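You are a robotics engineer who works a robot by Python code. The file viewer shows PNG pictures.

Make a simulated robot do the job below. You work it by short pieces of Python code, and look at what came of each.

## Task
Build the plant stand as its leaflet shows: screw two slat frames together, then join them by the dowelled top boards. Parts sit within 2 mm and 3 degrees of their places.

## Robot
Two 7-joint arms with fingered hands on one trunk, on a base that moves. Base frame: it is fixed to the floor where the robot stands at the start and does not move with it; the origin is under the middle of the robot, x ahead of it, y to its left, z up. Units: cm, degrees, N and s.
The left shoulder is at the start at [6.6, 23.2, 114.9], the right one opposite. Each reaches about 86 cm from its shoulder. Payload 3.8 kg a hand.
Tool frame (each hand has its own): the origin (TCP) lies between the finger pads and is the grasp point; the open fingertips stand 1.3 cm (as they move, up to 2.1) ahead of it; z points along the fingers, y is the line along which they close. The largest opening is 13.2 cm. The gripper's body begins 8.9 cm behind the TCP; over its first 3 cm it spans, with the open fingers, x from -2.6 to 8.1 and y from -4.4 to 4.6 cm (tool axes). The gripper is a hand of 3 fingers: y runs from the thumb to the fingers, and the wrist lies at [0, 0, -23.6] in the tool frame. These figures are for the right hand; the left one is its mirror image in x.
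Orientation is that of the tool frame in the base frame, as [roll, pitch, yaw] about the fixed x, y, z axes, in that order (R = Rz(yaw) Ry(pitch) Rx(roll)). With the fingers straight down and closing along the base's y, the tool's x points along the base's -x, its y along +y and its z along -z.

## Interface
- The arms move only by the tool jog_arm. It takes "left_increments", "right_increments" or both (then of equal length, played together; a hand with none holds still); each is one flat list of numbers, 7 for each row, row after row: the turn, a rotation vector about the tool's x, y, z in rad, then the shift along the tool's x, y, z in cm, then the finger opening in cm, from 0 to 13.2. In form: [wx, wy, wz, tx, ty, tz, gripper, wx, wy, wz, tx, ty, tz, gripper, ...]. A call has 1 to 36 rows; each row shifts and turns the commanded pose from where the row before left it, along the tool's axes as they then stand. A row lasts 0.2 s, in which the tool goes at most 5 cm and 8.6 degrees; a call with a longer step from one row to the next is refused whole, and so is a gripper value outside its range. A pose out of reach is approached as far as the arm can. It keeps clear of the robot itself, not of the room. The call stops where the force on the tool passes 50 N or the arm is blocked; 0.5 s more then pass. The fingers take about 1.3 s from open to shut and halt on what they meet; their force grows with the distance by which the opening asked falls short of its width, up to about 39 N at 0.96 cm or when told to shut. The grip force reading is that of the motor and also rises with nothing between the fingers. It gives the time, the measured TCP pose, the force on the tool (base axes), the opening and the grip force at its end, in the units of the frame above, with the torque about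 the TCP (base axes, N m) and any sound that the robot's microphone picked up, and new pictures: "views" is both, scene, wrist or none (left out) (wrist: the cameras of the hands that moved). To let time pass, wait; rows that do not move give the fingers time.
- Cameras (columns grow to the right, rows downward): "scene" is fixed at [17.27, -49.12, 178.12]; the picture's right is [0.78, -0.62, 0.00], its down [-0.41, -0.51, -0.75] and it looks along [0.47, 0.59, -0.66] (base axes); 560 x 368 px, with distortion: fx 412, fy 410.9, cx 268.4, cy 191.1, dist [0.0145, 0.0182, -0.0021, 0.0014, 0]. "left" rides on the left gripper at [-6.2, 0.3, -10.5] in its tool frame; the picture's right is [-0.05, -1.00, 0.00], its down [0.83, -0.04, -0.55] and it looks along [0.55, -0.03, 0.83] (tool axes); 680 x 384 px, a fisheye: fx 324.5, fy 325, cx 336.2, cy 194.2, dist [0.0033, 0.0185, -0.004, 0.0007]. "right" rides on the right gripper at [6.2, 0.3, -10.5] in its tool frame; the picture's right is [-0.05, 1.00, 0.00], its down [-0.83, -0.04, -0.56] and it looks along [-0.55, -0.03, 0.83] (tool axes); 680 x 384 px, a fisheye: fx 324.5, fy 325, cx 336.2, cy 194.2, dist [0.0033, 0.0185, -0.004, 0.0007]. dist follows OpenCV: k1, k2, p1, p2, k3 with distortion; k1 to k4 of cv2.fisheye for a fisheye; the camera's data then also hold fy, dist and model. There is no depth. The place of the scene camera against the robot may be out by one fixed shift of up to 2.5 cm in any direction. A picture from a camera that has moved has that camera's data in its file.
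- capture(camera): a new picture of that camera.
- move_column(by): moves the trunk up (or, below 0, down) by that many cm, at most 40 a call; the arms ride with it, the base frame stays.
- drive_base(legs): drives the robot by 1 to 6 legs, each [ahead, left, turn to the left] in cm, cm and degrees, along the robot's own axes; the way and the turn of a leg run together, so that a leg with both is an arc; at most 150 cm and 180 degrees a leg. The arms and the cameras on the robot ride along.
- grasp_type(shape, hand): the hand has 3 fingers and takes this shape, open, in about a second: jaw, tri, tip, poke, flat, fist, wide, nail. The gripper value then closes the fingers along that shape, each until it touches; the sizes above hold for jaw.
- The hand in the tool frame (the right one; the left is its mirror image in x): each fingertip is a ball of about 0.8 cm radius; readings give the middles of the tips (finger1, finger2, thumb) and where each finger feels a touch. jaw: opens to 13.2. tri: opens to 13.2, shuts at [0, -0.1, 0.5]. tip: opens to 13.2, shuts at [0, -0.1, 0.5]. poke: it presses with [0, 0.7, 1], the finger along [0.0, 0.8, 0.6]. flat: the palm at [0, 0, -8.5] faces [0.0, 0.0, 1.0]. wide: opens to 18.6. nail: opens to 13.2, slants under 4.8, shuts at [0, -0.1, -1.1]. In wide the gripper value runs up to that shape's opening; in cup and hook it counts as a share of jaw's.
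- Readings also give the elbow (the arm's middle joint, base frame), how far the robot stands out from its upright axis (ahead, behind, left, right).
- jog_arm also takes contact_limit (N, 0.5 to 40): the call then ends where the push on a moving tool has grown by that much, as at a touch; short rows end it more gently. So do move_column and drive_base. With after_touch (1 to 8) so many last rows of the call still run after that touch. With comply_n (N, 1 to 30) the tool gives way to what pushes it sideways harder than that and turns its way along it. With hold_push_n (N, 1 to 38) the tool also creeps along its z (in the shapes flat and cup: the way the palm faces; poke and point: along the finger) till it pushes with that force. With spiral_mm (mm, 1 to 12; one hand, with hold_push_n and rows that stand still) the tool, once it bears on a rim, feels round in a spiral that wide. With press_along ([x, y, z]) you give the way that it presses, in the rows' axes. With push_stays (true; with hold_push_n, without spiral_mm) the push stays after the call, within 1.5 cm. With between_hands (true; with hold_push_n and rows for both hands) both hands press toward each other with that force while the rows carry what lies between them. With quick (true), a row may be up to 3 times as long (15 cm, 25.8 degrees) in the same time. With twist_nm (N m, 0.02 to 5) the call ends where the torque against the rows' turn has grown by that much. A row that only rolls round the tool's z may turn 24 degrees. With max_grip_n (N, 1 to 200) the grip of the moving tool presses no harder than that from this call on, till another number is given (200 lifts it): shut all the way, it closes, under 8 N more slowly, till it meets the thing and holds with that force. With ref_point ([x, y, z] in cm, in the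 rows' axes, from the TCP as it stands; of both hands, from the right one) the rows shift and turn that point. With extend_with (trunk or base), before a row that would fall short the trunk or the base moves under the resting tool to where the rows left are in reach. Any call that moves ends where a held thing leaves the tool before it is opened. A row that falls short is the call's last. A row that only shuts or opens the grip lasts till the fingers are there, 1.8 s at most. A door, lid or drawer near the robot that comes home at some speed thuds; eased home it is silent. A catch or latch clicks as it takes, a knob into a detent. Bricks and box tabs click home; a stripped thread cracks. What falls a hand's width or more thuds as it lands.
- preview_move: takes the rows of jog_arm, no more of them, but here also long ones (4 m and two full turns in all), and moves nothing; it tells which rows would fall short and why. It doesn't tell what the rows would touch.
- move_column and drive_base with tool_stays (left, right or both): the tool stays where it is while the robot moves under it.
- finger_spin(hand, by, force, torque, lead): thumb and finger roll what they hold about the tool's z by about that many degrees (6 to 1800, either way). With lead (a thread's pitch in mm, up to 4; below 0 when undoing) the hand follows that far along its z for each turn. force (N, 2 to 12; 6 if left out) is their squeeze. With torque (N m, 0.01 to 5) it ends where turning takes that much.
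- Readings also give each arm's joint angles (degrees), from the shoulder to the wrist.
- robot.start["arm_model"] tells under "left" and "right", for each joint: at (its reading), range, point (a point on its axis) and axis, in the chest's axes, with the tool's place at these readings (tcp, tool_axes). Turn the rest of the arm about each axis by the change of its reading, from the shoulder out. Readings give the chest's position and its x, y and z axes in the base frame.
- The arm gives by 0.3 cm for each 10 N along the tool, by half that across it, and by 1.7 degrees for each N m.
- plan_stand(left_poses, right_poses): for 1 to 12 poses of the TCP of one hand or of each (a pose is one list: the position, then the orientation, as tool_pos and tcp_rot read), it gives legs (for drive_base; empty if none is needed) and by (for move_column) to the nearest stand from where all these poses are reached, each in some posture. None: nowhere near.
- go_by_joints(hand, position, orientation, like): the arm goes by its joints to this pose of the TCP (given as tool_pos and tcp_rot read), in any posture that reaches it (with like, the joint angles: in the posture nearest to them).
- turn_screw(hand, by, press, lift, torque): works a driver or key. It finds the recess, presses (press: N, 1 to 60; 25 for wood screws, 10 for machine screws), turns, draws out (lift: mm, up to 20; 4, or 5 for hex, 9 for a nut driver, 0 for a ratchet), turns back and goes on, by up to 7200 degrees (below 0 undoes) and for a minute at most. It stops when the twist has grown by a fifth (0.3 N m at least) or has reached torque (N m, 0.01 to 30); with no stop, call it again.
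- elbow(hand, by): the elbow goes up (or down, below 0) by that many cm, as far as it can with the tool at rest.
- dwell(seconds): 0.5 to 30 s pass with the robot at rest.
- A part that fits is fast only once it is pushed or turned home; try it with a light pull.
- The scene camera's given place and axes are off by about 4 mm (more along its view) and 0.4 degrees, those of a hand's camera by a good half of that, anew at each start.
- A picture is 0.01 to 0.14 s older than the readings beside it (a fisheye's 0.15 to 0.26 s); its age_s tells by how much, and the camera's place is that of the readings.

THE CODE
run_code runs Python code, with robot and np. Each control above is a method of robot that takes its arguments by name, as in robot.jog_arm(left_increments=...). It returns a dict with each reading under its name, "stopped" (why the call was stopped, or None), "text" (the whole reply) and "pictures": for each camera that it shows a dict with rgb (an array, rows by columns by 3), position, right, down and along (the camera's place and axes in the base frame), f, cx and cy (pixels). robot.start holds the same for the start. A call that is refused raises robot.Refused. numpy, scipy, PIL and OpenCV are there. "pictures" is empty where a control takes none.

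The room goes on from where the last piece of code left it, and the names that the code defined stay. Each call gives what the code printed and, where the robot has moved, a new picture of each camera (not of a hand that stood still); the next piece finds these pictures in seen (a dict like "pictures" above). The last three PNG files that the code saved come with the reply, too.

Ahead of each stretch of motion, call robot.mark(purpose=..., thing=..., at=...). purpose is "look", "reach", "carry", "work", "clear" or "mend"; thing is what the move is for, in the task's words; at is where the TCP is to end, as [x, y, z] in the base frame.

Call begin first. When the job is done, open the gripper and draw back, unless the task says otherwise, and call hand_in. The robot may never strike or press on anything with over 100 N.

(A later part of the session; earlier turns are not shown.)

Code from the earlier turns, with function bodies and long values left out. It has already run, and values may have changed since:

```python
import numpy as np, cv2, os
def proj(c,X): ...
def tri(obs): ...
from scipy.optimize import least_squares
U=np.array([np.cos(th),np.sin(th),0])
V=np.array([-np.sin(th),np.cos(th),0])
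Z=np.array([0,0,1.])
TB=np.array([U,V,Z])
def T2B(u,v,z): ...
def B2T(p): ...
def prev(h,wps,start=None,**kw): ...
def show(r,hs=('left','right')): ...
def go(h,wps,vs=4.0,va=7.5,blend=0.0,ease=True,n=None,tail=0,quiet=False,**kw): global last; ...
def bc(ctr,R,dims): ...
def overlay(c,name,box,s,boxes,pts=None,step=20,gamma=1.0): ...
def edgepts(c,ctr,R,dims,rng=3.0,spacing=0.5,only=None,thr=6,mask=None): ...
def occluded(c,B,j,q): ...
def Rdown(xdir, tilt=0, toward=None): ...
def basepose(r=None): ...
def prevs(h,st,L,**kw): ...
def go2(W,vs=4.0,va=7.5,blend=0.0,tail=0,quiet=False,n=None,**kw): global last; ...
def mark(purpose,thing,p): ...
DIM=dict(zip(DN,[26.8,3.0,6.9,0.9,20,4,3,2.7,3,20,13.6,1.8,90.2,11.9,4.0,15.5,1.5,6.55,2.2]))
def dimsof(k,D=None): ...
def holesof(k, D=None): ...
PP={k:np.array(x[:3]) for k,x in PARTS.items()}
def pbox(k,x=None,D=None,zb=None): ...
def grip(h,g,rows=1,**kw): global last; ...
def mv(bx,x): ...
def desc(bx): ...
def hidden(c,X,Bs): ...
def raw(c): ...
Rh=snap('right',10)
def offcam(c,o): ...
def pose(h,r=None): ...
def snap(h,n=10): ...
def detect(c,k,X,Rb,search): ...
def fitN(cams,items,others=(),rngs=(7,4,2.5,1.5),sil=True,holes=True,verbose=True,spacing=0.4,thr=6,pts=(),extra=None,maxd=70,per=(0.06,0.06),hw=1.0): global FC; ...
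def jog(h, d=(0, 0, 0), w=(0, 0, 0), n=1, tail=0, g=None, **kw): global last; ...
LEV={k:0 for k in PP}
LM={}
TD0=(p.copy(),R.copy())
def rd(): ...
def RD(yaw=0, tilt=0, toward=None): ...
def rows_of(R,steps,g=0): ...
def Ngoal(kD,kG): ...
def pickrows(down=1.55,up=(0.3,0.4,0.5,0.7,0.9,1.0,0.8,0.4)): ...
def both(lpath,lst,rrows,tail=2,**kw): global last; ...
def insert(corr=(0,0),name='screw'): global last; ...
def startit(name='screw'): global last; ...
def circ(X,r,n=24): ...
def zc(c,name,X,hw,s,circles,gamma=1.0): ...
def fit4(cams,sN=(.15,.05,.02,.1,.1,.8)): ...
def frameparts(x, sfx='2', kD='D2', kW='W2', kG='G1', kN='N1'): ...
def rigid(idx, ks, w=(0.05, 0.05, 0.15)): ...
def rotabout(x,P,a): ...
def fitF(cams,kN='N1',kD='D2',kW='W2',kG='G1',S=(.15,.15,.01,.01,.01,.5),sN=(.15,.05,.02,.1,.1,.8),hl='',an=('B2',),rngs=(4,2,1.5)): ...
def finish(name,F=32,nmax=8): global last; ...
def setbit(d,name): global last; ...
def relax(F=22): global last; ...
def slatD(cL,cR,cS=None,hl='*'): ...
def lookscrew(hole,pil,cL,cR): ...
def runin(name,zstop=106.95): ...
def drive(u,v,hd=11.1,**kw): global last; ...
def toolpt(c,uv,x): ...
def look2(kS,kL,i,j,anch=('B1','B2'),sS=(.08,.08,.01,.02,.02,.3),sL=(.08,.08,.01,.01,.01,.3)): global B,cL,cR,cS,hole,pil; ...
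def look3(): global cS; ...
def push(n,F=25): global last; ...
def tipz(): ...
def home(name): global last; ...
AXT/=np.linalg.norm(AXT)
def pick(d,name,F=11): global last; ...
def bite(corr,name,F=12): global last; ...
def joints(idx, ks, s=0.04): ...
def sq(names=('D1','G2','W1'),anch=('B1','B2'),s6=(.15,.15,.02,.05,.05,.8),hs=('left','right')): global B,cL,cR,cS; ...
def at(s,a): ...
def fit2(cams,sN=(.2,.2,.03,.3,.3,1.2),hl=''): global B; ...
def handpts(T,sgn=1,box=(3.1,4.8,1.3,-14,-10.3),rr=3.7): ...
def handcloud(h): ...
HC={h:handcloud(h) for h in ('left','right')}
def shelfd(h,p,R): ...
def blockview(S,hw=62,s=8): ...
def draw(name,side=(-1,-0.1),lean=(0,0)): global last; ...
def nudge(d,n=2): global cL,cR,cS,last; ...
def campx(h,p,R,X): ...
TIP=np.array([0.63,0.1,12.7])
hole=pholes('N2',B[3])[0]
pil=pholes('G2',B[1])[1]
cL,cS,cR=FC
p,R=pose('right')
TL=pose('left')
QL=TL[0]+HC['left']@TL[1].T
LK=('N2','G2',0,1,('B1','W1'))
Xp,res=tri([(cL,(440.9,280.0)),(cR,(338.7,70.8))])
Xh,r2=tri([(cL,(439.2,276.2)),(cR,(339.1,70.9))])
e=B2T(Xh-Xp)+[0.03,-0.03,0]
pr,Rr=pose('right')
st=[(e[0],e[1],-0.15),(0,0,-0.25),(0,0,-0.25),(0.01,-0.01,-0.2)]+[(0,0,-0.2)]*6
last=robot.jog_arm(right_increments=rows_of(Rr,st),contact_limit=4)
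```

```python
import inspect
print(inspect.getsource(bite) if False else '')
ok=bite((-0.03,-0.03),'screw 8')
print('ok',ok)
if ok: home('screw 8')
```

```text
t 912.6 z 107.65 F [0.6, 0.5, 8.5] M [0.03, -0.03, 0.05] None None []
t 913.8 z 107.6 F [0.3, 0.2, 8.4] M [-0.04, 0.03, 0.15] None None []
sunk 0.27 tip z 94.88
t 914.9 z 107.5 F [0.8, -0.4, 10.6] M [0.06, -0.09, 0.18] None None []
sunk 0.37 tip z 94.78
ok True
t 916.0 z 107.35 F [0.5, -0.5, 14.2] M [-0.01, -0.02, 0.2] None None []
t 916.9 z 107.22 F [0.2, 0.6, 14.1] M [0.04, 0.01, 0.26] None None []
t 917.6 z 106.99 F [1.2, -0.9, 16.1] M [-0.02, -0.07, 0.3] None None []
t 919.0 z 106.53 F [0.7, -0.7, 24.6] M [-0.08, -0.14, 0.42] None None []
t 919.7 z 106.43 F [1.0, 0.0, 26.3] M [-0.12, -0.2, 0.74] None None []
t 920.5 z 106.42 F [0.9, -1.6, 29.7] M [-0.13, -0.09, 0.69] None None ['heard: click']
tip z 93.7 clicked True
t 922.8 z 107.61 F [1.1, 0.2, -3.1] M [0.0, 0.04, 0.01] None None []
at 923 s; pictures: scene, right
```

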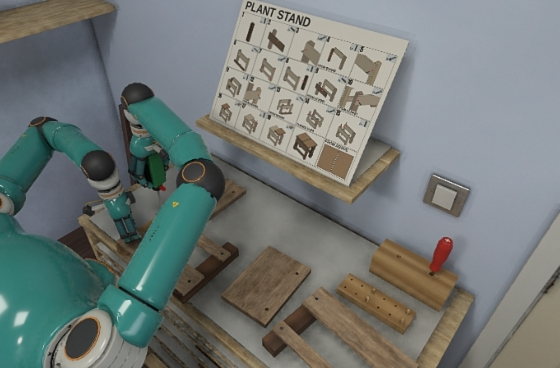

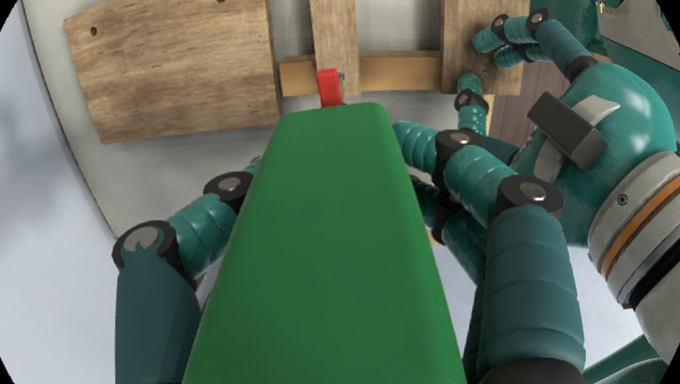

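```python
import inspect
print(LK)
print({k:v for k,v in PP.items()})
print(DIM); print(LEV); print(LM); print(TD0)
print(pose('left'),pose('right'))
```

```text
('N2', 'G2', 0, 1, ('B1', 'W1'))
{'N1': array([ 45.68, -31.98,  83.72]), 'N2': array([53.4 , 17.15, 91.56]), 'W1': array([42.01, 16.97, 91.38]), 'W2': array([ 57.05, -33.43, -96.5 ]), 'B1': array([68.38, 26.48, -0.46]), 'B2': array([55.8 , -8.49,  4.15]), 'D1': array([  48.3 ,    5.71, -178.98]), 'D2': array([ 52.36, -21.34,  -7.06]), 'G1': array([ 49.54, -44.51,  -6.91]), 'G2': array([  47.7 ,   29.04, -179.43])}
{'Ls': 26.734759767892438, 'wN': 3.094257258198409, 'wW': 7.013457057786385, 'ts': 0.8842760309994298, 'Ll': 19.964220008574532, 'wD': 3.9679886818873973, 'tD': 2.971107548578727, 'wG': 2.6802767817309845, 'tG': 2.9309229563427763, 'LB': 19.942455129093783, 'wB': 13.595339373929114, 'tB': 1.7380975642842769, 'ZT': 90.20852054560075, 'hs': 11.797601439217349, 'h1': 3.994965702537935, 'h2': 15.438027210679001, 'ho': 1.531484130169324, 'bh': 6.492772420647438, 'bo': 2.1502827843625063}
{'N1': 1, 'N2': 1, 'W1': 1, 'W2': 1, 'B1': 0, 'B2': 0, 'D1': 0, 'D2': 0, 'G1': 0, 'G2': 0}
{'s00': array([ 70.43, -11.04,  93.1 ]), 's10': array([ 73.29, -10.41,  93.22]), 's01': array([ 70.95, -13.92,  93.18]), 's11': array([ 73.93, -13.29,  93.18]), 's03': array([ 72.18, -19.87,  93.14]), 's13': array([ 75.14, -19.24,  93.07]), 's04': array([ 72.79, -22.79,  93.13]), 's14': array([ 75.74, -22.18,  93.08]), 'd02': array([ 71.62, -16.97,  93.57]), 'd12': array([ 74.54, -16.3 ,  93.54]), 'd05': array([ 73.32, -25.74,  93.64]), 'd15': array([ 76.31, -25.14,  93.54]), 'gtop': array([ 84.07, -14.98, 112.89]), 'rtop': array([ 85.96, -23.75, 109.74]), 'ghole': array([ 84.55, -15.04,  97.02]), 'rhole': array([ 86.12, -23.42,  97.22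]), 'bar': array([ 81.61, -15.41, 100.57])}
(array([ 84.32, -15.02, 103.55]), array([[-0.98, -0.18,  0.04],
       [-0.18,  0.98, -0.01],
       [-0.03, -0.02, -1.  ]]))
(array([36.3 , 35.46, 95.46]), array([[ 0.92, -0.37,  0.11],
       [-0.36, -0.93, -0.06],
       [ 0.12,  0.01, -0.99]])) (array([ 46.59,  38.61, 107.58]), array([[ 0.19, -0.98, -0.01],
       [-0.98, -0.19,  0.04],
       [-0.04,  0.  , -1.  ]]))
at 923 s; pictures: none, as the robot has not moved
```

```python
cL=snap('left'); cR=snap('right')
from PIL import Image
Image.fromarray(cL['rgb'].astype('uint8')).resize((1360,768)).save('cl.png')
try:
    r=sq(('D1','G2','W1','N2'))
except Exception as e:
    import traceback; traceback.print_exc()
```

```text
{'D1': [48.22, 5.65, -179.4], 'G2': [47.68, 29.01, -179.55], 'W1': [41.97, 16.96, 91.25], 'N2': [53.4, 17.06, 91.3]}
out of square [-0.65, -0.81]
pilots [53.68  5.26 93.18] [53.14 28.86 93.14] spacing 23.61
at 923 s; pictures: cl.png
```

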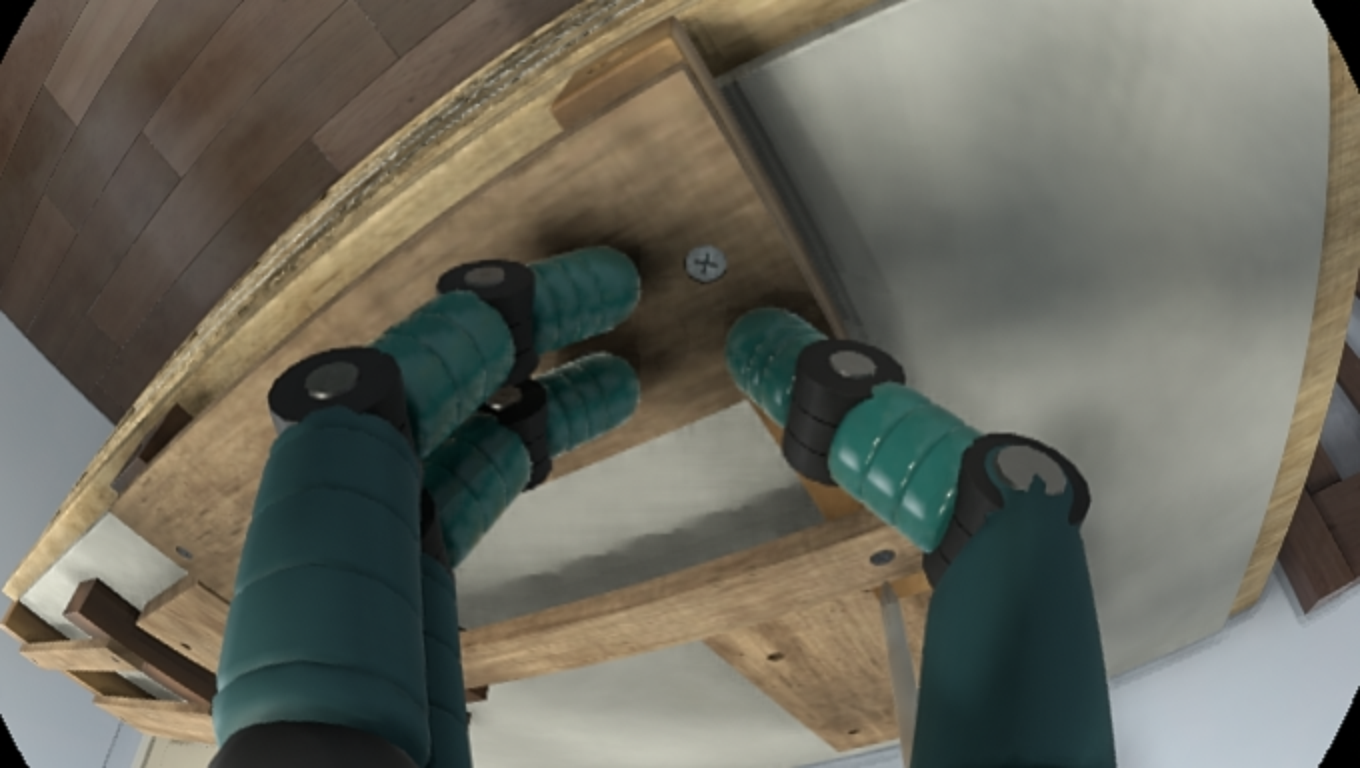

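```python
print(RD(0),RD(-90),sep='\n')
pL,RL=pose('left'); pR,RR=pose('right')
print(B2T(pL),B2T(pR), TIP, AXT)
print(last['text'][:2500])
```

```text
[[ 0.19 -0.98 -0.01]
 [-0.98 -0.19  0.04]
 [-0.04  0.   -1.  ]]
[[-0.98 -0.19  0.04]
 [-0.19  0.98  0.01]
 [-0.04  0.   -1.  ]]
[42.45 27.81 95.46] [ 53.15  28.92 107.58] [ 0.63  0.1  12.7 ] [0.04 0.   1.  ]
time_s: 922.8
left_tool_pos: [36.27, 35.54, 95.43]
left_tcp_rot: [179.3, -6.9, -21.5]
left_force: [-0.8, 0.5, 18.1]
left_mean force: [-1.13, 0.5, 17.53]
left_still pressing with: 18
left_wrist_torque: [-0.13, 0.36, 0.0]
left_grip_width: 1.62
left_grasp_force: 0.1
left_shape: jaw
left_fingertips: [[-1.21, 1.66, 0.53], [1.21, 1.61, 0.5], [0.07, -1.66, 0.44]]
left_touch: [[-1.57, 1.46, 1.43], -, -]
left_joint angles: [91.4, 64.7, -52.3, 141.9, -85.9, 94.7, 155.0]
left_elbow: [29.28, 66.11, 113.98]
right_tool_pos: [46.53, 38.58, 107.61]
right_tcp_rot: [179.9, 2.2, -79.2]
right_force: [1.1, 0.2, -3.1]
right_mean force: [0.11, -0.08, -3.12]
right_wrist_torque: [0.0, 0.04, 0.01]
right_grip_width: 3.65
right_grasp_force: 38.8
right_shape: jaw
right_fingertips: [[1.19, 2.5, 0.57], [-1.23, 2.64, 0.43], [0.0, -2.76, 0.34]]
right_touch: [[1.12, 2.02, 0.62], [-1.24, 2.22, 0.46], [-0.01, -2.08, 0.26]]
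right_joint angles: [131.2, 19.9, -73.3, 70.0, -70.0, 95.0, 80.8]
right_elbow: [44.94, 8.23, 126.53]
right joints allow a turn about the tool's z of: [130.0, -250.0]
trunk travel left (down, up): [-42.8, 5.4]
robot x, y, heading: [6.54, 16.5, 11.1]
stands out: [50.1, 28.0, 51.0, 30.5]
chest position: [8.86, 16.94, 113.05]
chest axes: [[0.9249, 0.1799, -0.3349], [-0.1909, 0.9816, 0.0001], [0.3288, 0.0638, 0.9423]]
stops so far: 1, the hardest at 83 N
at 923 s; pictures: none, as the robot has not moved
```

```python
RLd=Rdown(-V)
wL=[(T2B([42.45,27.9,100.0]),RL,2.0),(T2B([40,35,110]),RLd,3.0)]
wR=[(T2B([53.15,28.0,110.5]),RR,0),(T2B([52,10,113]),RD(-35),0),(T2B([49.6,-16.1,113]),RD(-90),0)]
print(prev('left',wL)); print(prev('right',wR))
Rh=RD(-90)
ph=T2B([80.08,-31.04,97.0+1.2])-Rh@np.array(TIP)
print(B2T(ph))
print(prevs('right',(20,0,11.1),[([60,-31,113],Rh),(B2T(ph),Rh),(B2T(ph)-[0,0,8],Rh)]))
```

```text
Traceback (most recent call last):
  File "code275", line 2, in <module>
    wL=[(T2B([42.45,27.9,100.0]),RL,2.0),(T2B([40,35,110]),RLd,3.0)]
         ~~~^^^^^^^^^^^^^^^^^^^^
TypeError: T2B() missing 2 required positional arguments: 'v' and 'z'
at 923 s; pictures: none, as the robot has not moved
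```

```python
def TB_(p): return T2B(*p)
RLd=Rdown(-V)
wL=[(T2B(42.45,27.9,100.0),RL,2.0),(T2B(40,35,110),RLd,3.0)]
wR=[(T2B(53.15,28.0,110.5),RR,0),(T2B(52,10,113),RD(-35),0),(T2B(49.6,-16.1,113),RD(-90),0)]
print(prev('left',wL)); print(prev('right',wR))
Rh=RD(-90)
ph=T2B(80.08,-31.04,97.0+1.2)-Rh@np.array(TIP)
print(B2T(ph))
print(prevs('right',(20,0,11.1),[([60,-31,113],Rh),(B2T(ph),Rh),(B2T(ph)-[0,0,8],Rh)]))
```

```text
every row is in reach
left fingertips at the last pose, as now bent (base frame): [[30.6, 43.0, 108.8], [31.1, 40.6, 108.7], [34.1, 42.4, 108.9]]
every row is in reach
right fingertips at the last pose, as now bent (base frame): [[50.3, -4.1, 112.3], [52.6, -3.4, 112.5], [52.5, -8.9, 112.7]]
[ 80.2  -31.14 110.92]
every row is in reach
right fingertips at the last pose, as now bent (base frame): [[70.1, -0.2, 102.2], [72.4, 0.5, 102.4], [72.3, -5.1, 102.6]]
at 923 s; pictures: scene
```

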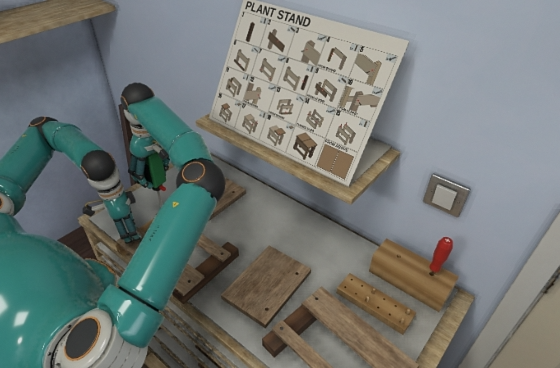

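```python
mark('carry','screwdriver',ph)
r=go2({'left':wL,'right':wR},blend=3.0)
print(r['stopped'])
if not r['stopped']:
    r=drive(20,0)
    print(r['stopped'], B2T(pose('right')[0]), B2T(pose('left')[0]), basepose())
    print(prev('right',[(T2B(70,-31.3,112.5),Rh,0),(ph,Rh,0)]))
```

```text
left T [ 39.9   34.92 109.34] rot [-179.7, 0.5, -79.2] F [0.4, 0.1, -0.2] w 2.82 gf 0.1 J [107.1, 79.7, -42.8, 133.3, -54.5, 106.3, 86.7]
  err [-0.   -0.07 -0.73] 0.62 t 926.9
right T [ 49.85 -16.08 112.96] rot [-180.0, 2.2, -168.6] F [-0.4, -0.2, -3.2] w 3.65 gf 38.4 J [127.5, 94.4, -76.1, 111.6, -62.6, 104.6, 138.5]
  err [ 0.19  0.03 -0.07] 0.28 t 926.9
None
base [20.17  0.19  0.  ] 10.8 
left T [ 50.39  19.58 109.19] rot [-179.8, 0.7, -79.2] F [1.0, -0.3, -0.5] w 2.82 gf 0.2 J [107.1, 79.6, -42.8, 133.3, -54.5, 106.4, 86.7]
right T [ 60.04 -31.47 112.8 ] rot [179.9, 2.0, -168.6] F [1.1, -0.5, -3.5] w 3.65 gf 39.1 J [127.5, 94.5, -76.1, 111.7, -62.5, 104.6, 138.5]
Traceback (most recent call last):
  File "code277", line 6, in <module>
    print(r['stopped'], B2T(pose('right')[0]), B2T(pose('left')[0]), basepose())
          ~^^^^^^^^^^^
TypeError: 'NoneType' object is not subscriptable
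at 929 s; pictures: scene, right, left
```

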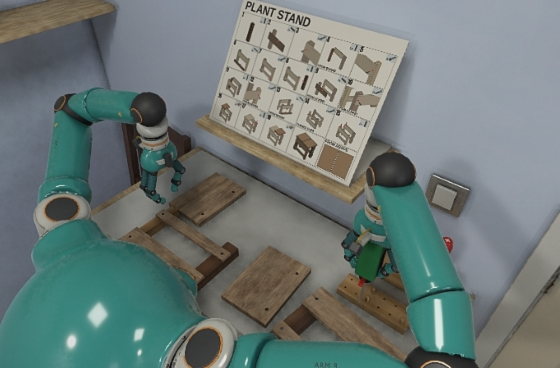

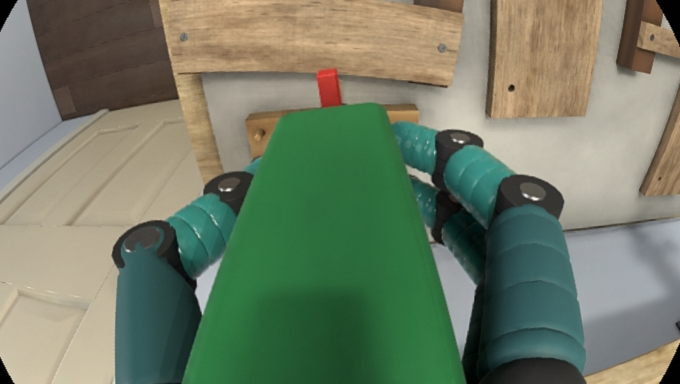

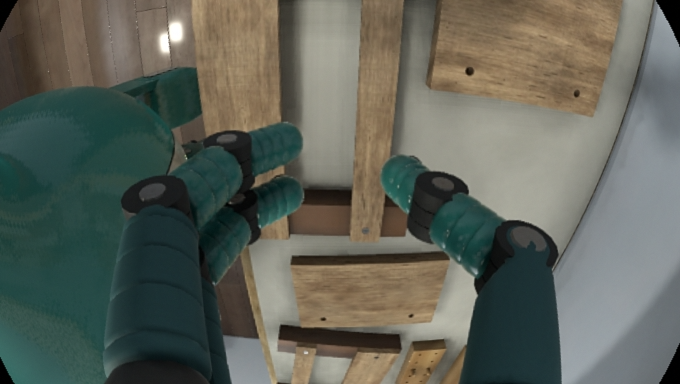

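```python
w=[(T2B(72,-31.3,112.5),Rh,0),(ph,Rh,0)]
t=prev('right',w); print(t)
r=go('right',w,blend=2.0,tail=2)
cS=robot.capture(camera='scene')['pictures']['scene']
p,R=pose('right'); tip=p+R@np.array(TIP)
print(B2T(tip))
zc(cS,'h.png',LM['ghole'],30,12,[circ(LM['ghole'],0.6),circ(tip,0.1)])
```

```text
every row is in reach
right fingertips at the last pose, as now bent (base frame): [[83.0, -12.8, 110.5], [85.3, -12.1, 110.7], [85.1, -17.5, 110.8]]
right T [ 80.21 -31.16 111.08] rot [-179.7, 2.2, -169.2] F [0.7, -0.4, -4.3] w 3.65 gf 39.0 J [121.4, 63.5, -80.1, 59.4, -77.1, 103.3, 114.0]
  err [-0.1  -0.07  0.13] 0.37 t 930.8
[ 79.97 -31.15  98.32]
Traceback (most recent call last):
  File "code278", line 7, in <module>
    zc(cS,'h.png',LM['ghole'],30,12,[circ(LM['ghole'],0.6),circ(tip,0.1)])
    ~~^^^^^^^^^^^^^^^^^^^^^^^^^^^^^^^^^^^^^^^^^^^^^^^^^^^^^^^^^^^^^^^^^^^^
  File "code141", line 8, in zc
    for P,col in circles:
        ^^^^^
ValueError: too many values to unpack (expected 2)
at 931 s; pictures: scene, right, h.png
```

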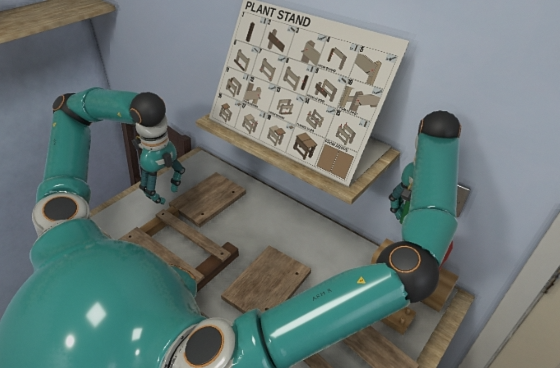

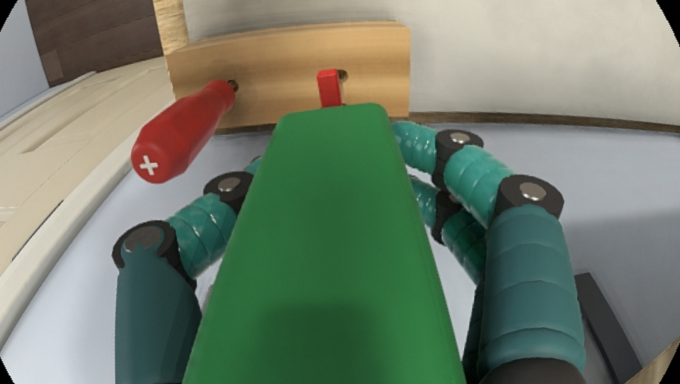

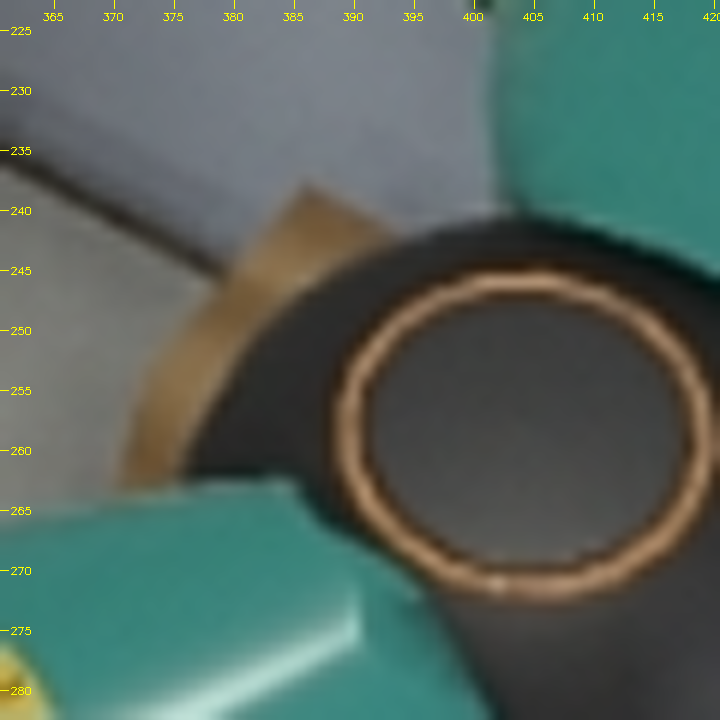

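```python
cR=snap('right')
zc(cR,'h.png',LM['ghole'],28,14,[(circ(LM['ghole'],0.5),(0,255,0)),(circ(tip,0.1),(0,0,255)),(circ(tip-1.32*Z,0.3),(255,255,0))],gamma=0.8)
zc(cR,'h2.png',LM['rhole'],28,10,[(circ(LM['rhole'],0.5),(0,255,0))],gamma=0.8)
```

```text
at 931 s; pictures: h.png, h2.png
```

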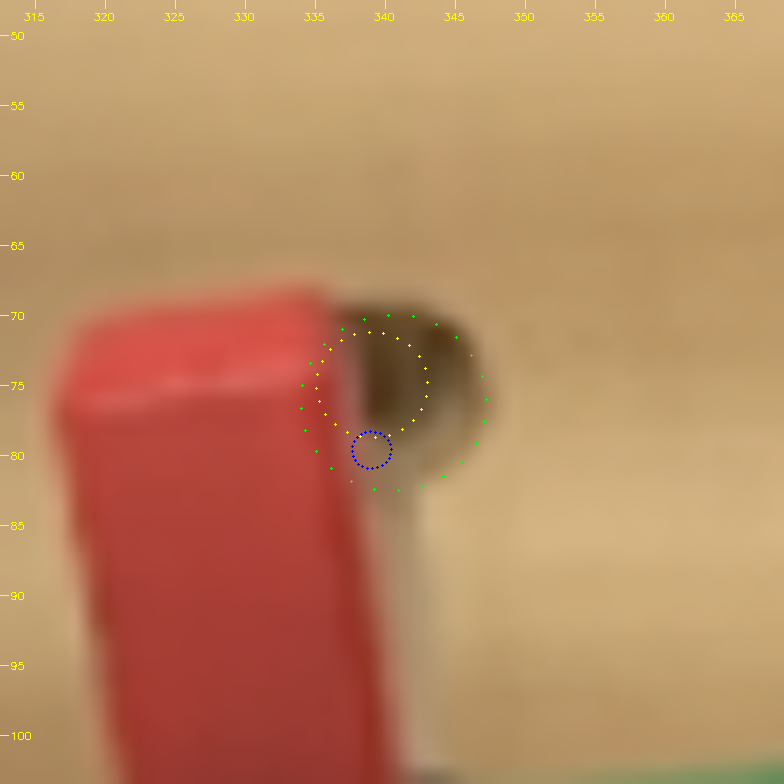

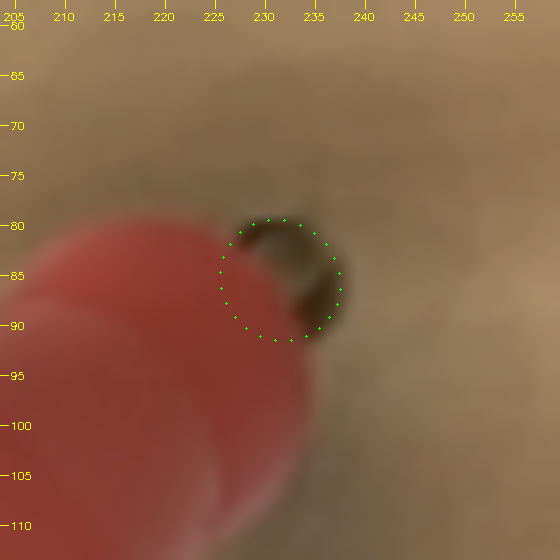

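```python
p,R=pose('right')
tgt=p+0.05*U+0.08*V-8.3*Z
mark('carry','screwdriver',tgt)
r=go('right',[(p+0.05*U+0.08*V-0.8*Z,R,0),(tgt,R,0)],vs=1.0,tail=2,contact_limit=5)
print(r['stopped'])
```

```text
STOPPED stopped in row 10 (right hand): the force on the tool changed by as much as was asked; the commanded pose now lies on the row's line, as far along as the tool got
right T [ 80.29 -30.9  103.6 ] rot [-179.7, 2.1, -169.2] F [-0.4, 0.7, -1.5] w 3.65 gf 39.2 J [113.7, 65.7, -80.4, 68.0, -78.2, 94.9, 117.7]
  err [0.06 0.22 0.82] 0.09 t 934.8
stopped in row 10 (right hand): the force on the tool changed by as much as was asked; the commanded pose now lies on the row's line, as far along as the tool got
at 935 s; pictures: scene, right
```

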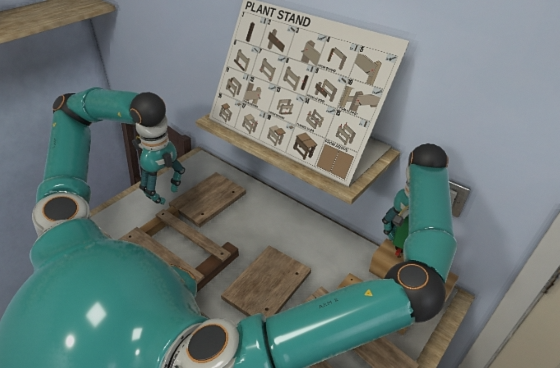

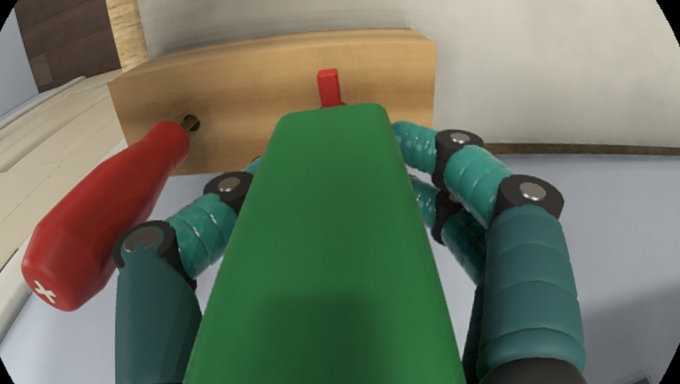

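```python
p,R=pose('right')
RRd=Rdown(-V)
w=[(p+3.0*Z,R,6.0),(p+5.0*Z-7*U,R,6.0),(T2B(64,-31,112),Rdown(-U),7.0),(T2B(56,-27,113),RRd,9.0)]
mark('clear','screwdriver',w[-1][0])
r=grip('right',6.0,rows=2)
print(prev('right',w))
r=go('right',w,blend=2.0,tail=2)
```

```text
right grip 6.17 9.3 F [-0.7, -0.1, 2.0] tips [[1.19, 3.78, 0.48], [-1.22, 4.31, 0.46], [-0.02, -3.97, 0.36]] 
right_touch: [-, [-1.18, 2.23, -8.7], -]
stops so far: 1, the hardest at 83 N
every row is in reach
right fingertips at the last pose, as now bent (base frame): [[57.0, -17.7, 112.3], [55.9, -15.5, 112.3], [63.4, -15.2, 112.5]]
right T [ 55.85 -27.11 112.89] rot [-179.7, 0.1, -78.6] F [-0.1, 0.1, 0.2] w 8.92 gf 0.0 J [119.1, 91.5, -62.9, 119.3, -57.7, 106.1, 60.8]
  err [-0.18 -0.09 -0.15] 0.39 t 941.0
at 941 s; pictures: scene, right
```

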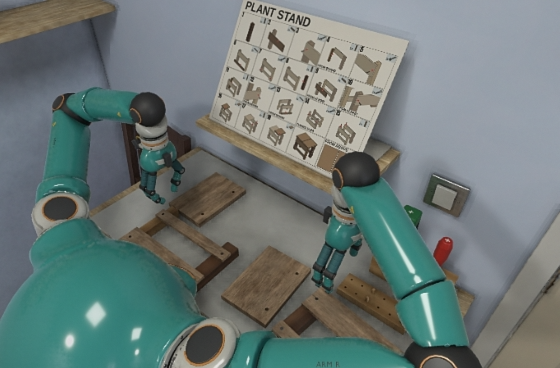

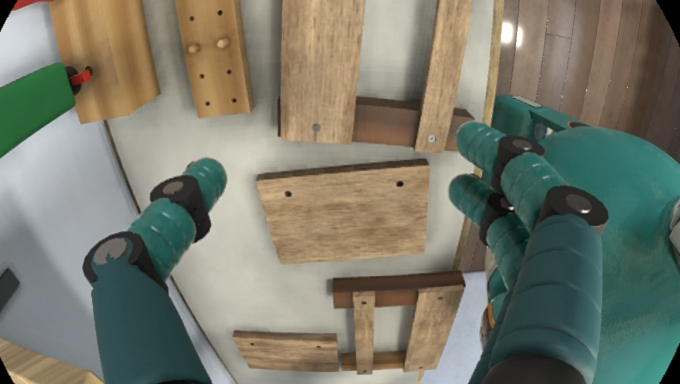

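```python
cR=snap('right'); cL=snap('left')
r=sq(('D1','G2','W1','N2'),anch=('B1','B2'))
import copy
print({k:np.round(v,2).tolist() for k,v in PP.items()})
bx=fitN([cR,cL],[(k,pbox(k),(0.3,0.3,0.02,0.05,0.05,1.0)) for k in ('D2','G1','W2','N1','B2')],rngs=(5,3,2,1.5))
for b in bx: print(desc(b))
overlay(cR,'o.png',(150,0,520,384),3,bx)
```

```text
{'D1': [48.2, 5.66, -179.5], 'G2': [47.64, 28.99, -179.51], 'W1': [41.94, 16.95, 91.36], 'N2': [53.37, 17.06, 91.35]}
out of square [-0.85, -0.86]
pilots [53.66  5.25 93.18] [53.1  28.84 93.14] spacing 23.6
{'N1': [45.68, -31.98, 83.72], 'N2': [53.37, 17.06, 91.35], 'W1': [41.94, 16.95, 91.36], 'W2': [57.05, -33.43, -96.5], 'B1': [68.38, 26.48, -0.46], 'B2': [55.8, -8.49, 4.15], 'D1': [48.2, 5.66, -179.5], 'D2': [52.36, -21.34, -7.06], 'G1': [49.54, -44.51, -6.91], 'G2': [47.64, 28.99, -179.51]}
fit n 648 med 0.22 inl 0.89 holes [[2.1, -0.3], [2.6, -2.7], [-0.4, 0.1], [-0.4, 0.2], [0.4, 0.2], [0.3, -0.0]] cam [-0.01  0.01  0.    0.01  0.02 -0.02 -0.02 -0.    0.01  0.   -0.02  0.04]
  D2 ctr [ 52.27 -21.26  91.68] rpy [-0.    0.   -6.92] moved [-0.08  0.08 -0.02 -0.    0.    0.14]
  G1 ctr [ 49.54 -44.51  91.67] rpy [ 0.    0.   -6.91] moved [ 0. -0.  0. -0. -0.  0.]
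  W2 ctr [ 57.48 -33.47  90.65] rpy [  0.    -0.   -96.09] moved [ 0.43 -0.05  0.   -0.   -0.    0.41]
  N1 ctr [ 45.71 -31.98  90.65] rpy [ 0.   -0.   83.23] moved [ 0.03 -0.    0.    0.    0.   -0.48]
  B2 ctr [55.7  -8.51 91.09] rpy [-0.    0.01  3.88] moved [-0.09 -0.02  0.01 -0.    0.01 -0.27]
ctr [ 52.27 -21.26  91.68] rpy [-0.    0.   -6.92]
ctr [ 49.54 -44.51  91.67] rpy [ 0.    0.   -6.91]
ctr [ 57.48 -33.47  90.65] rpy [  0.    -0.   -96.09]
ctr [ 45.71 -31.98  90.65] rpy [ 0.   -0.   83.23]
ctr [55.7  -8.51 91.09] rpy [-0.    0.01  3.88]
at 941 s; pictures: o.png
```

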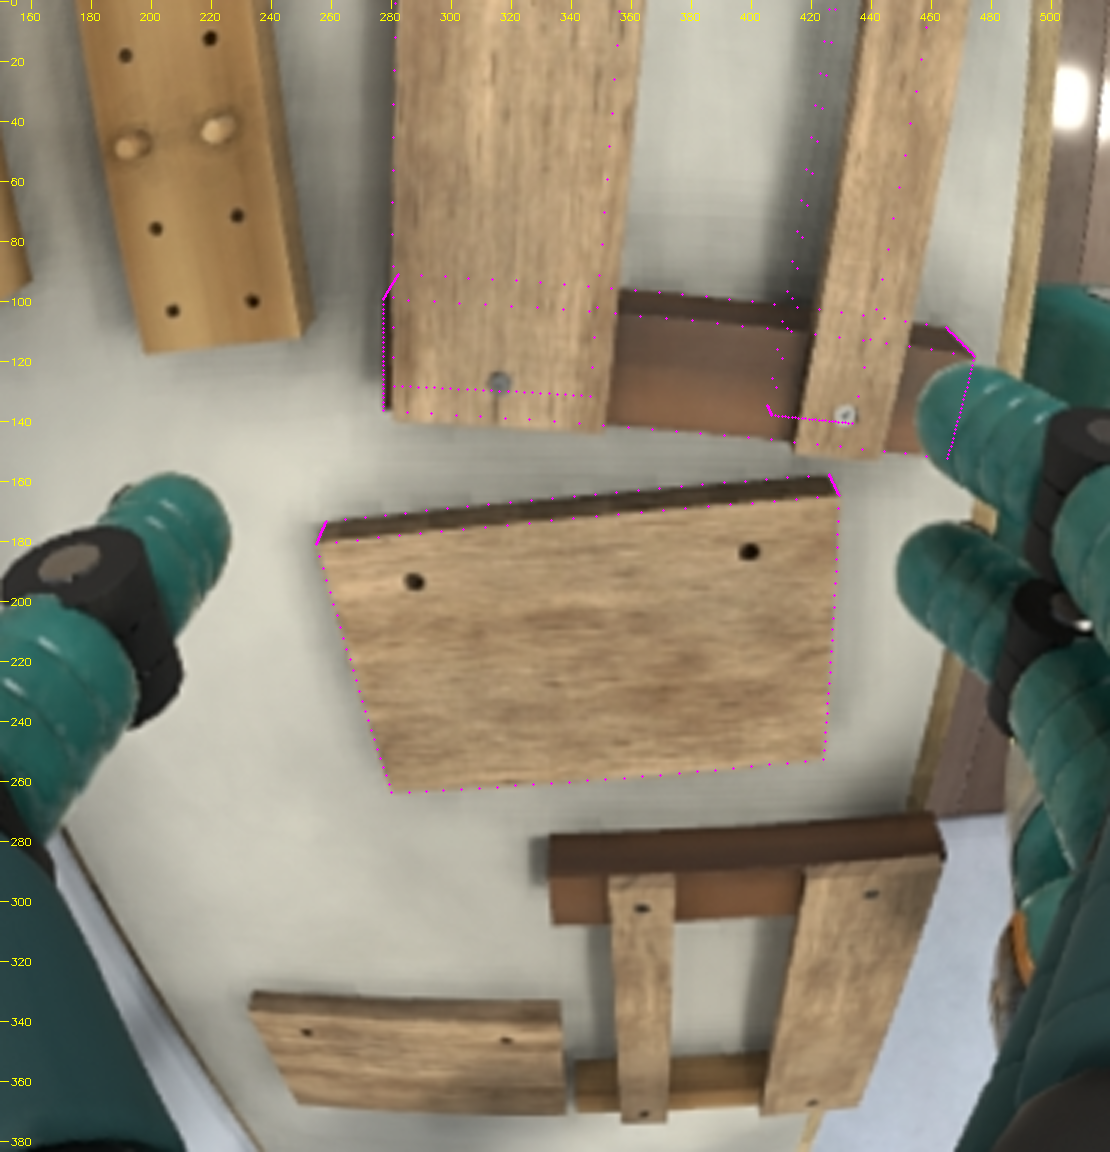

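```python
import linecache
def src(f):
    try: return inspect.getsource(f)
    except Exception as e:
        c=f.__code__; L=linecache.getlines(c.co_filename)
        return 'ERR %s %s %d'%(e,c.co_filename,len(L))
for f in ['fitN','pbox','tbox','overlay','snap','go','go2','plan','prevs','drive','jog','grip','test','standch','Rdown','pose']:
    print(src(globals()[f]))
```

```text
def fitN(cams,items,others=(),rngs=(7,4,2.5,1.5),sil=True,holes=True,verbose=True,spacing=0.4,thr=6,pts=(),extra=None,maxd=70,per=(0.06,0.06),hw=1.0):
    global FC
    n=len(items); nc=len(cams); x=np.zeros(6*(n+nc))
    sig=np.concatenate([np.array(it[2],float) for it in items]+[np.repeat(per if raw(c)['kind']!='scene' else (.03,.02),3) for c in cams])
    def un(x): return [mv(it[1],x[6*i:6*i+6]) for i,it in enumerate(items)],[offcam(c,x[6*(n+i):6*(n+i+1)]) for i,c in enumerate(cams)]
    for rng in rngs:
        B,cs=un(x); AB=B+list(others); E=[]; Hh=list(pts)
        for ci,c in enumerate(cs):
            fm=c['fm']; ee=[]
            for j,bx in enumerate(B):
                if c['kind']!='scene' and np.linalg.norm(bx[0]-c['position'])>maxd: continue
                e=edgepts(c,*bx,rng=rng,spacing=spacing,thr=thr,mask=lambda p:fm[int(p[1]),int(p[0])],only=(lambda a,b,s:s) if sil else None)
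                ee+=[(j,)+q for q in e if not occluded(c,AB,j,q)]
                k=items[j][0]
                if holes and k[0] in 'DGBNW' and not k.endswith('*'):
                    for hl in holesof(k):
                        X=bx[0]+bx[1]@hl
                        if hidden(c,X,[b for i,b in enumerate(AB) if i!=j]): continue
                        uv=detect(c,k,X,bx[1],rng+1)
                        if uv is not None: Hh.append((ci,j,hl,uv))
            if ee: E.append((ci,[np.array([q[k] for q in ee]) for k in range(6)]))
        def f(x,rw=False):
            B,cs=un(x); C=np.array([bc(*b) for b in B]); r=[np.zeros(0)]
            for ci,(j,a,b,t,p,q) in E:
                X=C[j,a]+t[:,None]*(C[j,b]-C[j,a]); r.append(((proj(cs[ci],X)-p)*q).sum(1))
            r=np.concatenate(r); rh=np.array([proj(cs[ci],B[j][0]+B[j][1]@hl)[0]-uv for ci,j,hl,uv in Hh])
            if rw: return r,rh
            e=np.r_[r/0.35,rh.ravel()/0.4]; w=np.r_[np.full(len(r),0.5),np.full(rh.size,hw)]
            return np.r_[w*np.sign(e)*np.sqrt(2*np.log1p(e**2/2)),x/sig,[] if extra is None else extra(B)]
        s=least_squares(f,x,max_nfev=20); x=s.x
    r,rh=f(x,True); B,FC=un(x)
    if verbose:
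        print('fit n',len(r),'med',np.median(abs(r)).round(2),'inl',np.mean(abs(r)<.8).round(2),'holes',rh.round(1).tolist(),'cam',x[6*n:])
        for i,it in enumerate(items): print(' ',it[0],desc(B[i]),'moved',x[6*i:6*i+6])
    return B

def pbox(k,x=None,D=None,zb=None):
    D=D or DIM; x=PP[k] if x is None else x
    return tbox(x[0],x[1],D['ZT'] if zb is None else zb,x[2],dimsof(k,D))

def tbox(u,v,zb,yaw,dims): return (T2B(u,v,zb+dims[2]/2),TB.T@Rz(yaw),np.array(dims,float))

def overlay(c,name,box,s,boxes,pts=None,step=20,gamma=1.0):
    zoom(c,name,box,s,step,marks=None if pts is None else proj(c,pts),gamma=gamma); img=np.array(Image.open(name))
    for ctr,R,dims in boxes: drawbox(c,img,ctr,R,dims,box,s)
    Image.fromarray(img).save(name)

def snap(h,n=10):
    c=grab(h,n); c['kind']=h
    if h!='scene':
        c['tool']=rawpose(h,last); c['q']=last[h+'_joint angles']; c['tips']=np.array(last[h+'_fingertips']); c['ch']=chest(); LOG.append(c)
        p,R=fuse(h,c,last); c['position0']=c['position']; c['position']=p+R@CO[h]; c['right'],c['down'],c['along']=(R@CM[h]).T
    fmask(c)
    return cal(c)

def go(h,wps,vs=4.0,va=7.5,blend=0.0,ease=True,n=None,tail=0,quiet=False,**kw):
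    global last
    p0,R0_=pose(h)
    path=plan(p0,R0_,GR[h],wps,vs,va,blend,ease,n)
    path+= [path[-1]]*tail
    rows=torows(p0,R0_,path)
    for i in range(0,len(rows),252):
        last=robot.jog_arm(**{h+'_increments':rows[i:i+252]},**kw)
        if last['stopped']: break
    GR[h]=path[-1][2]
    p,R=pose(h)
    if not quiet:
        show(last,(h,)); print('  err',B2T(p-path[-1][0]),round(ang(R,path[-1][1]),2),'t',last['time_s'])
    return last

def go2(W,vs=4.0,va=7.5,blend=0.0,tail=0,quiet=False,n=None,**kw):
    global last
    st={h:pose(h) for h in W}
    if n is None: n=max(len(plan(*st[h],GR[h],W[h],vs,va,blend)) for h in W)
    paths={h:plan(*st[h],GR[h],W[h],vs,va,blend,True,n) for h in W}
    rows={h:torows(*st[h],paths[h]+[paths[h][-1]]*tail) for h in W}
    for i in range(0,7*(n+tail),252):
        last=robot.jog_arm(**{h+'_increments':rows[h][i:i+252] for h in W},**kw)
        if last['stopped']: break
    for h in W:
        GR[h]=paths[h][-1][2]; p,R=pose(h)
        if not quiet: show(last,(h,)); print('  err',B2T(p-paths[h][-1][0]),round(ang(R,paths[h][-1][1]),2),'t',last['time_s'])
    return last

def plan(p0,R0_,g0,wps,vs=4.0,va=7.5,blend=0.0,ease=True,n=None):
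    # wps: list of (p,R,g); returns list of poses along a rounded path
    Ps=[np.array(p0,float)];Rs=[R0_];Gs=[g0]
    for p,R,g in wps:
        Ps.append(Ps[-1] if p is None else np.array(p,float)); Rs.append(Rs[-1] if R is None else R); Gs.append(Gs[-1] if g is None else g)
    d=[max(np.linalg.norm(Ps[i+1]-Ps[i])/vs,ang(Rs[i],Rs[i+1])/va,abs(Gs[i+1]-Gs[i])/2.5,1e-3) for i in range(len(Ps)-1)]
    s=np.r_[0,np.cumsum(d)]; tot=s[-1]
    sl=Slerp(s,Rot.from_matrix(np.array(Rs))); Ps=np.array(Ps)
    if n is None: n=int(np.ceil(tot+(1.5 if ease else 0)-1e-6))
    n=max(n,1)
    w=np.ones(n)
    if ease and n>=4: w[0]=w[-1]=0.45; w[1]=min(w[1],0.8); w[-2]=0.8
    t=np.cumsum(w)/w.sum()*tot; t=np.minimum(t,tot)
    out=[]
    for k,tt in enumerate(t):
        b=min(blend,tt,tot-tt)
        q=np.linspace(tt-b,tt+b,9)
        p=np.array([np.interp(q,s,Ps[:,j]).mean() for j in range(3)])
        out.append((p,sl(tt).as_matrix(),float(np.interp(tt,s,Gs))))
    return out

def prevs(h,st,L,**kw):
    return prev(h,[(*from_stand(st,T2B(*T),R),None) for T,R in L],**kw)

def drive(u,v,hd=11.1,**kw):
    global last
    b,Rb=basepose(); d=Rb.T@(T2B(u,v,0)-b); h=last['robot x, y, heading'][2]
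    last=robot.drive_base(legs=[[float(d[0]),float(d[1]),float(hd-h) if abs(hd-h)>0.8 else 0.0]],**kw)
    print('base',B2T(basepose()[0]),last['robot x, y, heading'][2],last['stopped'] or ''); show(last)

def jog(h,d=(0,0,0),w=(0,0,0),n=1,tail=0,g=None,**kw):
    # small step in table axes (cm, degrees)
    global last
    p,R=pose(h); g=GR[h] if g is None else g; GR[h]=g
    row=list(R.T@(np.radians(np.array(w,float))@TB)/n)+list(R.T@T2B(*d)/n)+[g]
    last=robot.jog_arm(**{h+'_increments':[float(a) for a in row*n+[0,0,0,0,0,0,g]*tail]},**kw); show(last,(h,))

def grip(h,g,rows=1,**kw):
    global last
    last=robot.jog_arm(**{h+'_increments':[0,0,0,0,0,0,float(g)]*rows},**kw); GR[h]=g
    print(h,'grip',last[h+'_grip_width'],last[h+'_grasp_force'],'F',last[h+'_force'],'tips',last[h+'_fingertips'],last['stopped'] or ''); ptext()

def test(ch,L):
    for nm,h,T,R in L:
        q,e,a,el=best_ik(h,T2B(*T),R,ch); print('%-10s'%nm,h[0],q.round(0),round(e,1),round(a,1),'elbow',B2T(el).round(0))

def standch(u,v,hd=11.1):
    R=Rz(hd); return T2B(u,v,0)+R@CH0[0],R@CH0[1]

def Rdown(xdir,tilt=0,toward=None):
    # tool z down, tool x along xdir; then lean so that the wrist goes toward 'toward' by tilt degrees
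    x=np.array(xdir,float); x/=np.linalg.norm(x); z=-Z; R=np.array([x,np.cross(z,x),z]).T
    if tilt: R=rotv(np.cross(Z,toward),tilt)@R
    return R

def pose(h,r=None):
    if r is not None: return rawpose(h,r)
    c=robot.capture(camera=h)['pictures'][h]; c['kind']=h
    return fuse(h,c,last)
at 941 s; pictures: none, as the robot has not moved
```

```python
def fboxes(F):
    o,R,phi=F; D=DIM; L=D['Ll']; zf=1.475; ph=np.radians(phi)
    up=np.array([np.sin(ph),np.cos(ph),0]); rt=np.array([np.cos(ph),-np.sin(ph),0]); ez=np.array([0,0,1.])
    Rl=np.array([up,-rt,ez]).T; out=[]
    for k,sg in (('D',-1),('G',1)):
        d=dimsof(k); c=np.array([sg*D['hs'],0,0])+up*L/2-sg*rt*(d[1]/2-D['ho'])+ez*(zf-d[2]/2)
        out.append((o+R@c,R@Rl,d))
    for k,h in (('W',D['h1']),('N',D['h2'])):
        d=dimsof(k); out.append((o+R@(up*(L-h)+ez*(zf+d[2]/2)),R.copy(),d))
    return out
def fpt(F,x,y,z): return F[0]+F[1]@np.array([x+np.radians(F[2])*y,y,z])
def fdow(F,k): return fpt(F,DIM['hs']*(1 if k=='G' else -1),DIM['Ll'],0)
def fmv(F,x): 
    b=mv((F[0],F[1],None),x[:6]); return (b[0],b[1],F[2]+x[6])
def fdesc(F):
    A=TB@F[1]
    return 'feet %s  fx %s fy %s fz %s rack %.2f'%(B2T(F[0]),np.round(A[:,0],3).tolist(),np.round(A[:,1],3).tolist(),np.round(A[:,2],3).tolist(),F[2])
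def fitP(cams,model,sig,names,others=(),rngs=(6,4,2.5,1.5),sil=True,holes=True,verbose=True,spacing=0.4,thr=6,pts=(),extra=None,maxd=70,per=(0.06,0.06),hw=1.0):
    global FC,PSD
    n=len(sig); nc=len(cams); x=np.zeros(n+6*nc)
    sg=np.concatenate([np.array(sig,float)]+[np.repeat(per if raw(c)['kind']!='scene' else (.03,.02),3) for c in cams])
    def un(x): return model(x[:n]),[offcam(c,x[n+6*i:n+6*i+6]) for i,c in enumerate(cams)]
    for rng in rngs:
        B,cs=un(x); AB=B+list(others); E=[]; Hh=list(pts)
        for ci,c in enumerate(cs):
            fm=c['fm']; ee=[]
            for j,bx in enumerate(B):
                if c['kind']!='scene' and np.linalg.norm(bx[0]-c['position'])>maxd: continue
                e=edgepts(c,*bx,rng=rng if c['kind']!='scene' else min(rng,3),spacing=spacing,thr=thr,mask=lambda p:fm[int(p[1]),int(p[0])],only=(lambda a,b,s:s) if sil else None)
                ee+=[(j,)+q for q in e if not occluded(c,AB,j,q)]
                k=names[j]
                if holes and k[0] in 'BNW' and not k.endswith('*') and c['kind']!='scene':
                    for hl in holesof(k):
                        X=bx[0]+bx[1]@hl
                        if hidden(c,X,[b for i,b in enumerate(AB) if i!=j]): continue
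                        try: uv=detect(c,k,X,bx[1],rng+1)
                        except Exception: uv=None
                        if uv is not None: Hh.append((ci,j,hl,uv))
            if ee: E.append((ci,[np.array([q[k] for q in ee]) for k in range(6)]))
        def f(x,rw=False):
            B,cs=un(x); C=np.array([bc(*b) for b in B]); r=[np.zeros(0)]
            for ci,(j,a,b,t,p,q) in E:
                X=C[j,a]+t[:,None]*(C[j,b]-C[j,a]); r.append(((proj(cs[ci],X)-p)*q).sum(1))
            rl=r[1:]; r=np.concatenate(r); rh=np.array([proj(cs[ci],B[j][0]+B[j][1]@hl)[0]-uv for ci,j,hl,uv in Hh])
            if rw: return rl,rh
            e=np.r_[r/0.35,rh.ravel()/0.4]; w=np.r_[np.full(len(r),0.5),np.full(rh.size,hw)]
            return np.r_[w*np.sign(e)*np.sqrt(2*np.log1p(e**2/2)),x/sg,[] if extra is None else extra(x[:n])]
        s=least_squares(f,x,max_nfev=20); x=s.x
    rl,rh=f(x,True); B,FC=un(x); PSD=np.sqrt(np.diag(np.linalg.pinv(s.jac.T@s.jac)))[:n]
    if verbose:
        print('fit',[(cams[e[0]]['kind'],len(r),float(np.median(abs(r)).round(2)),float(np.mean(abs(r)<.8).round(2))) for e,r in zip(E,rl)],'holes',rh.round(1).tolist())
        print(' x',x[:n],'sd',PSD,'cam',x[n:])
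    return x[:n]
FN=['D','G','W','N']
def lying(u,v,yaw,phi):  # yaw: direction of the top; (u,v): centre between the feet
    fy=TB.T@np.array([np.cos(np.radians(yaw)),np.sin(np.radians(yaw)),0]); return (T2B(u,v,DIM['ZT']+1.48),np.array([np.cross(fy,Z),fy,Z]).T,phi)
F1=lying(41.2,-31.5,-6.4,0.55); F2=lying(57.9,17.1,181.35,0.85)
SL=[.3,.3,.02,.05,.05,.7,.5]
cS=snap('scene')
x=fitP([cR,cL,cS],lambda x:fboxes(fmv(F1,x[:7]))+fboxes(fmv(F2,x[7:14]))+[mv(pbox('B2'),x[14:20]),mv(pbox('B1'),x[20:26])],SL*2+[.2,.2,.02,.05,.05,.5]*2,FN*2+['B2','B1'])
F1=fmv(F1,x[:7]); F2=fmv(F2,x[7:14]); BB={'B2':mv(pbox('B2'),x[14:20]),'B1':mv(pbox('B1'),x[20:26])}
print(fdesc(F1)); print(fdesc(F2)); print(desc(BB['B2']),desc(BB['B1']))
overlay(FC[0],'o.png',(150,0,520,384),3,fboxes(F1)+fboxes(F2)+list(BB.values()))
```

```text
fit [('right', 901, 0.2, 0.94), ('left', 635, 0.2, 0.94), ('scene', 679, 0.12, 0.96)] holes [[0.4, 0.4], [-1.9, -2.0], [-0.6, 0.1], [-0.4, 0.2], [0.2, 0.7], [0.4, 0.1], [0.4, -0.0], [0.3, -0.1], [0.3, 0.2]]
 x [-0.05  0.14  0.   -0.01  0.02 -0.15  0.06 -0.01 -0.06  0.   -0.01 -0.02  0.   -0.01 -0.03 -0.06  0.   -0.02  0.01 -0.14 -0.01 -0.08  0.    0.01
 -0.01  0.07] sd [0.04 0.04 0.02 0.05 0.05 0.08 0.14 0.03 0.04 0.01 0.04 0.04 0.05 0.14 0.03 0.03 0.01 0.05 0.05 0.08 0.04 0.04 0.02 0.05 0.05 0.09] cam [-0.07 -0.05  0.05 -0.01  0.02 -0.1   0.02  0.    0.01 -0.02 -0.02 -0.02 -0.02  0.01 -0.   -0.01 -0.01  0.01]
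feet [ 41.15 -31.36  91.69]  fx [-0.114, -0.993, 0.0] fy [0.993, -0.114, -0.0] fz [0.0, 0.0, 1.0] rack 0.61
feet [57.89 17.04 91.69]  fx [-0.024, 1.0, -0.0] fy [-1.0, -0.024, -0.0] fz [-0.0, 0.0, 1.0] rack 0.84
ctr [55.76 -8.55 91.08] rpy [-0.02  0.01  4.01] ctr [68.37 26.4  91.08] rpy [ 0.01 -0.01 -0.39]
at 941 s; pictures: o.png
```

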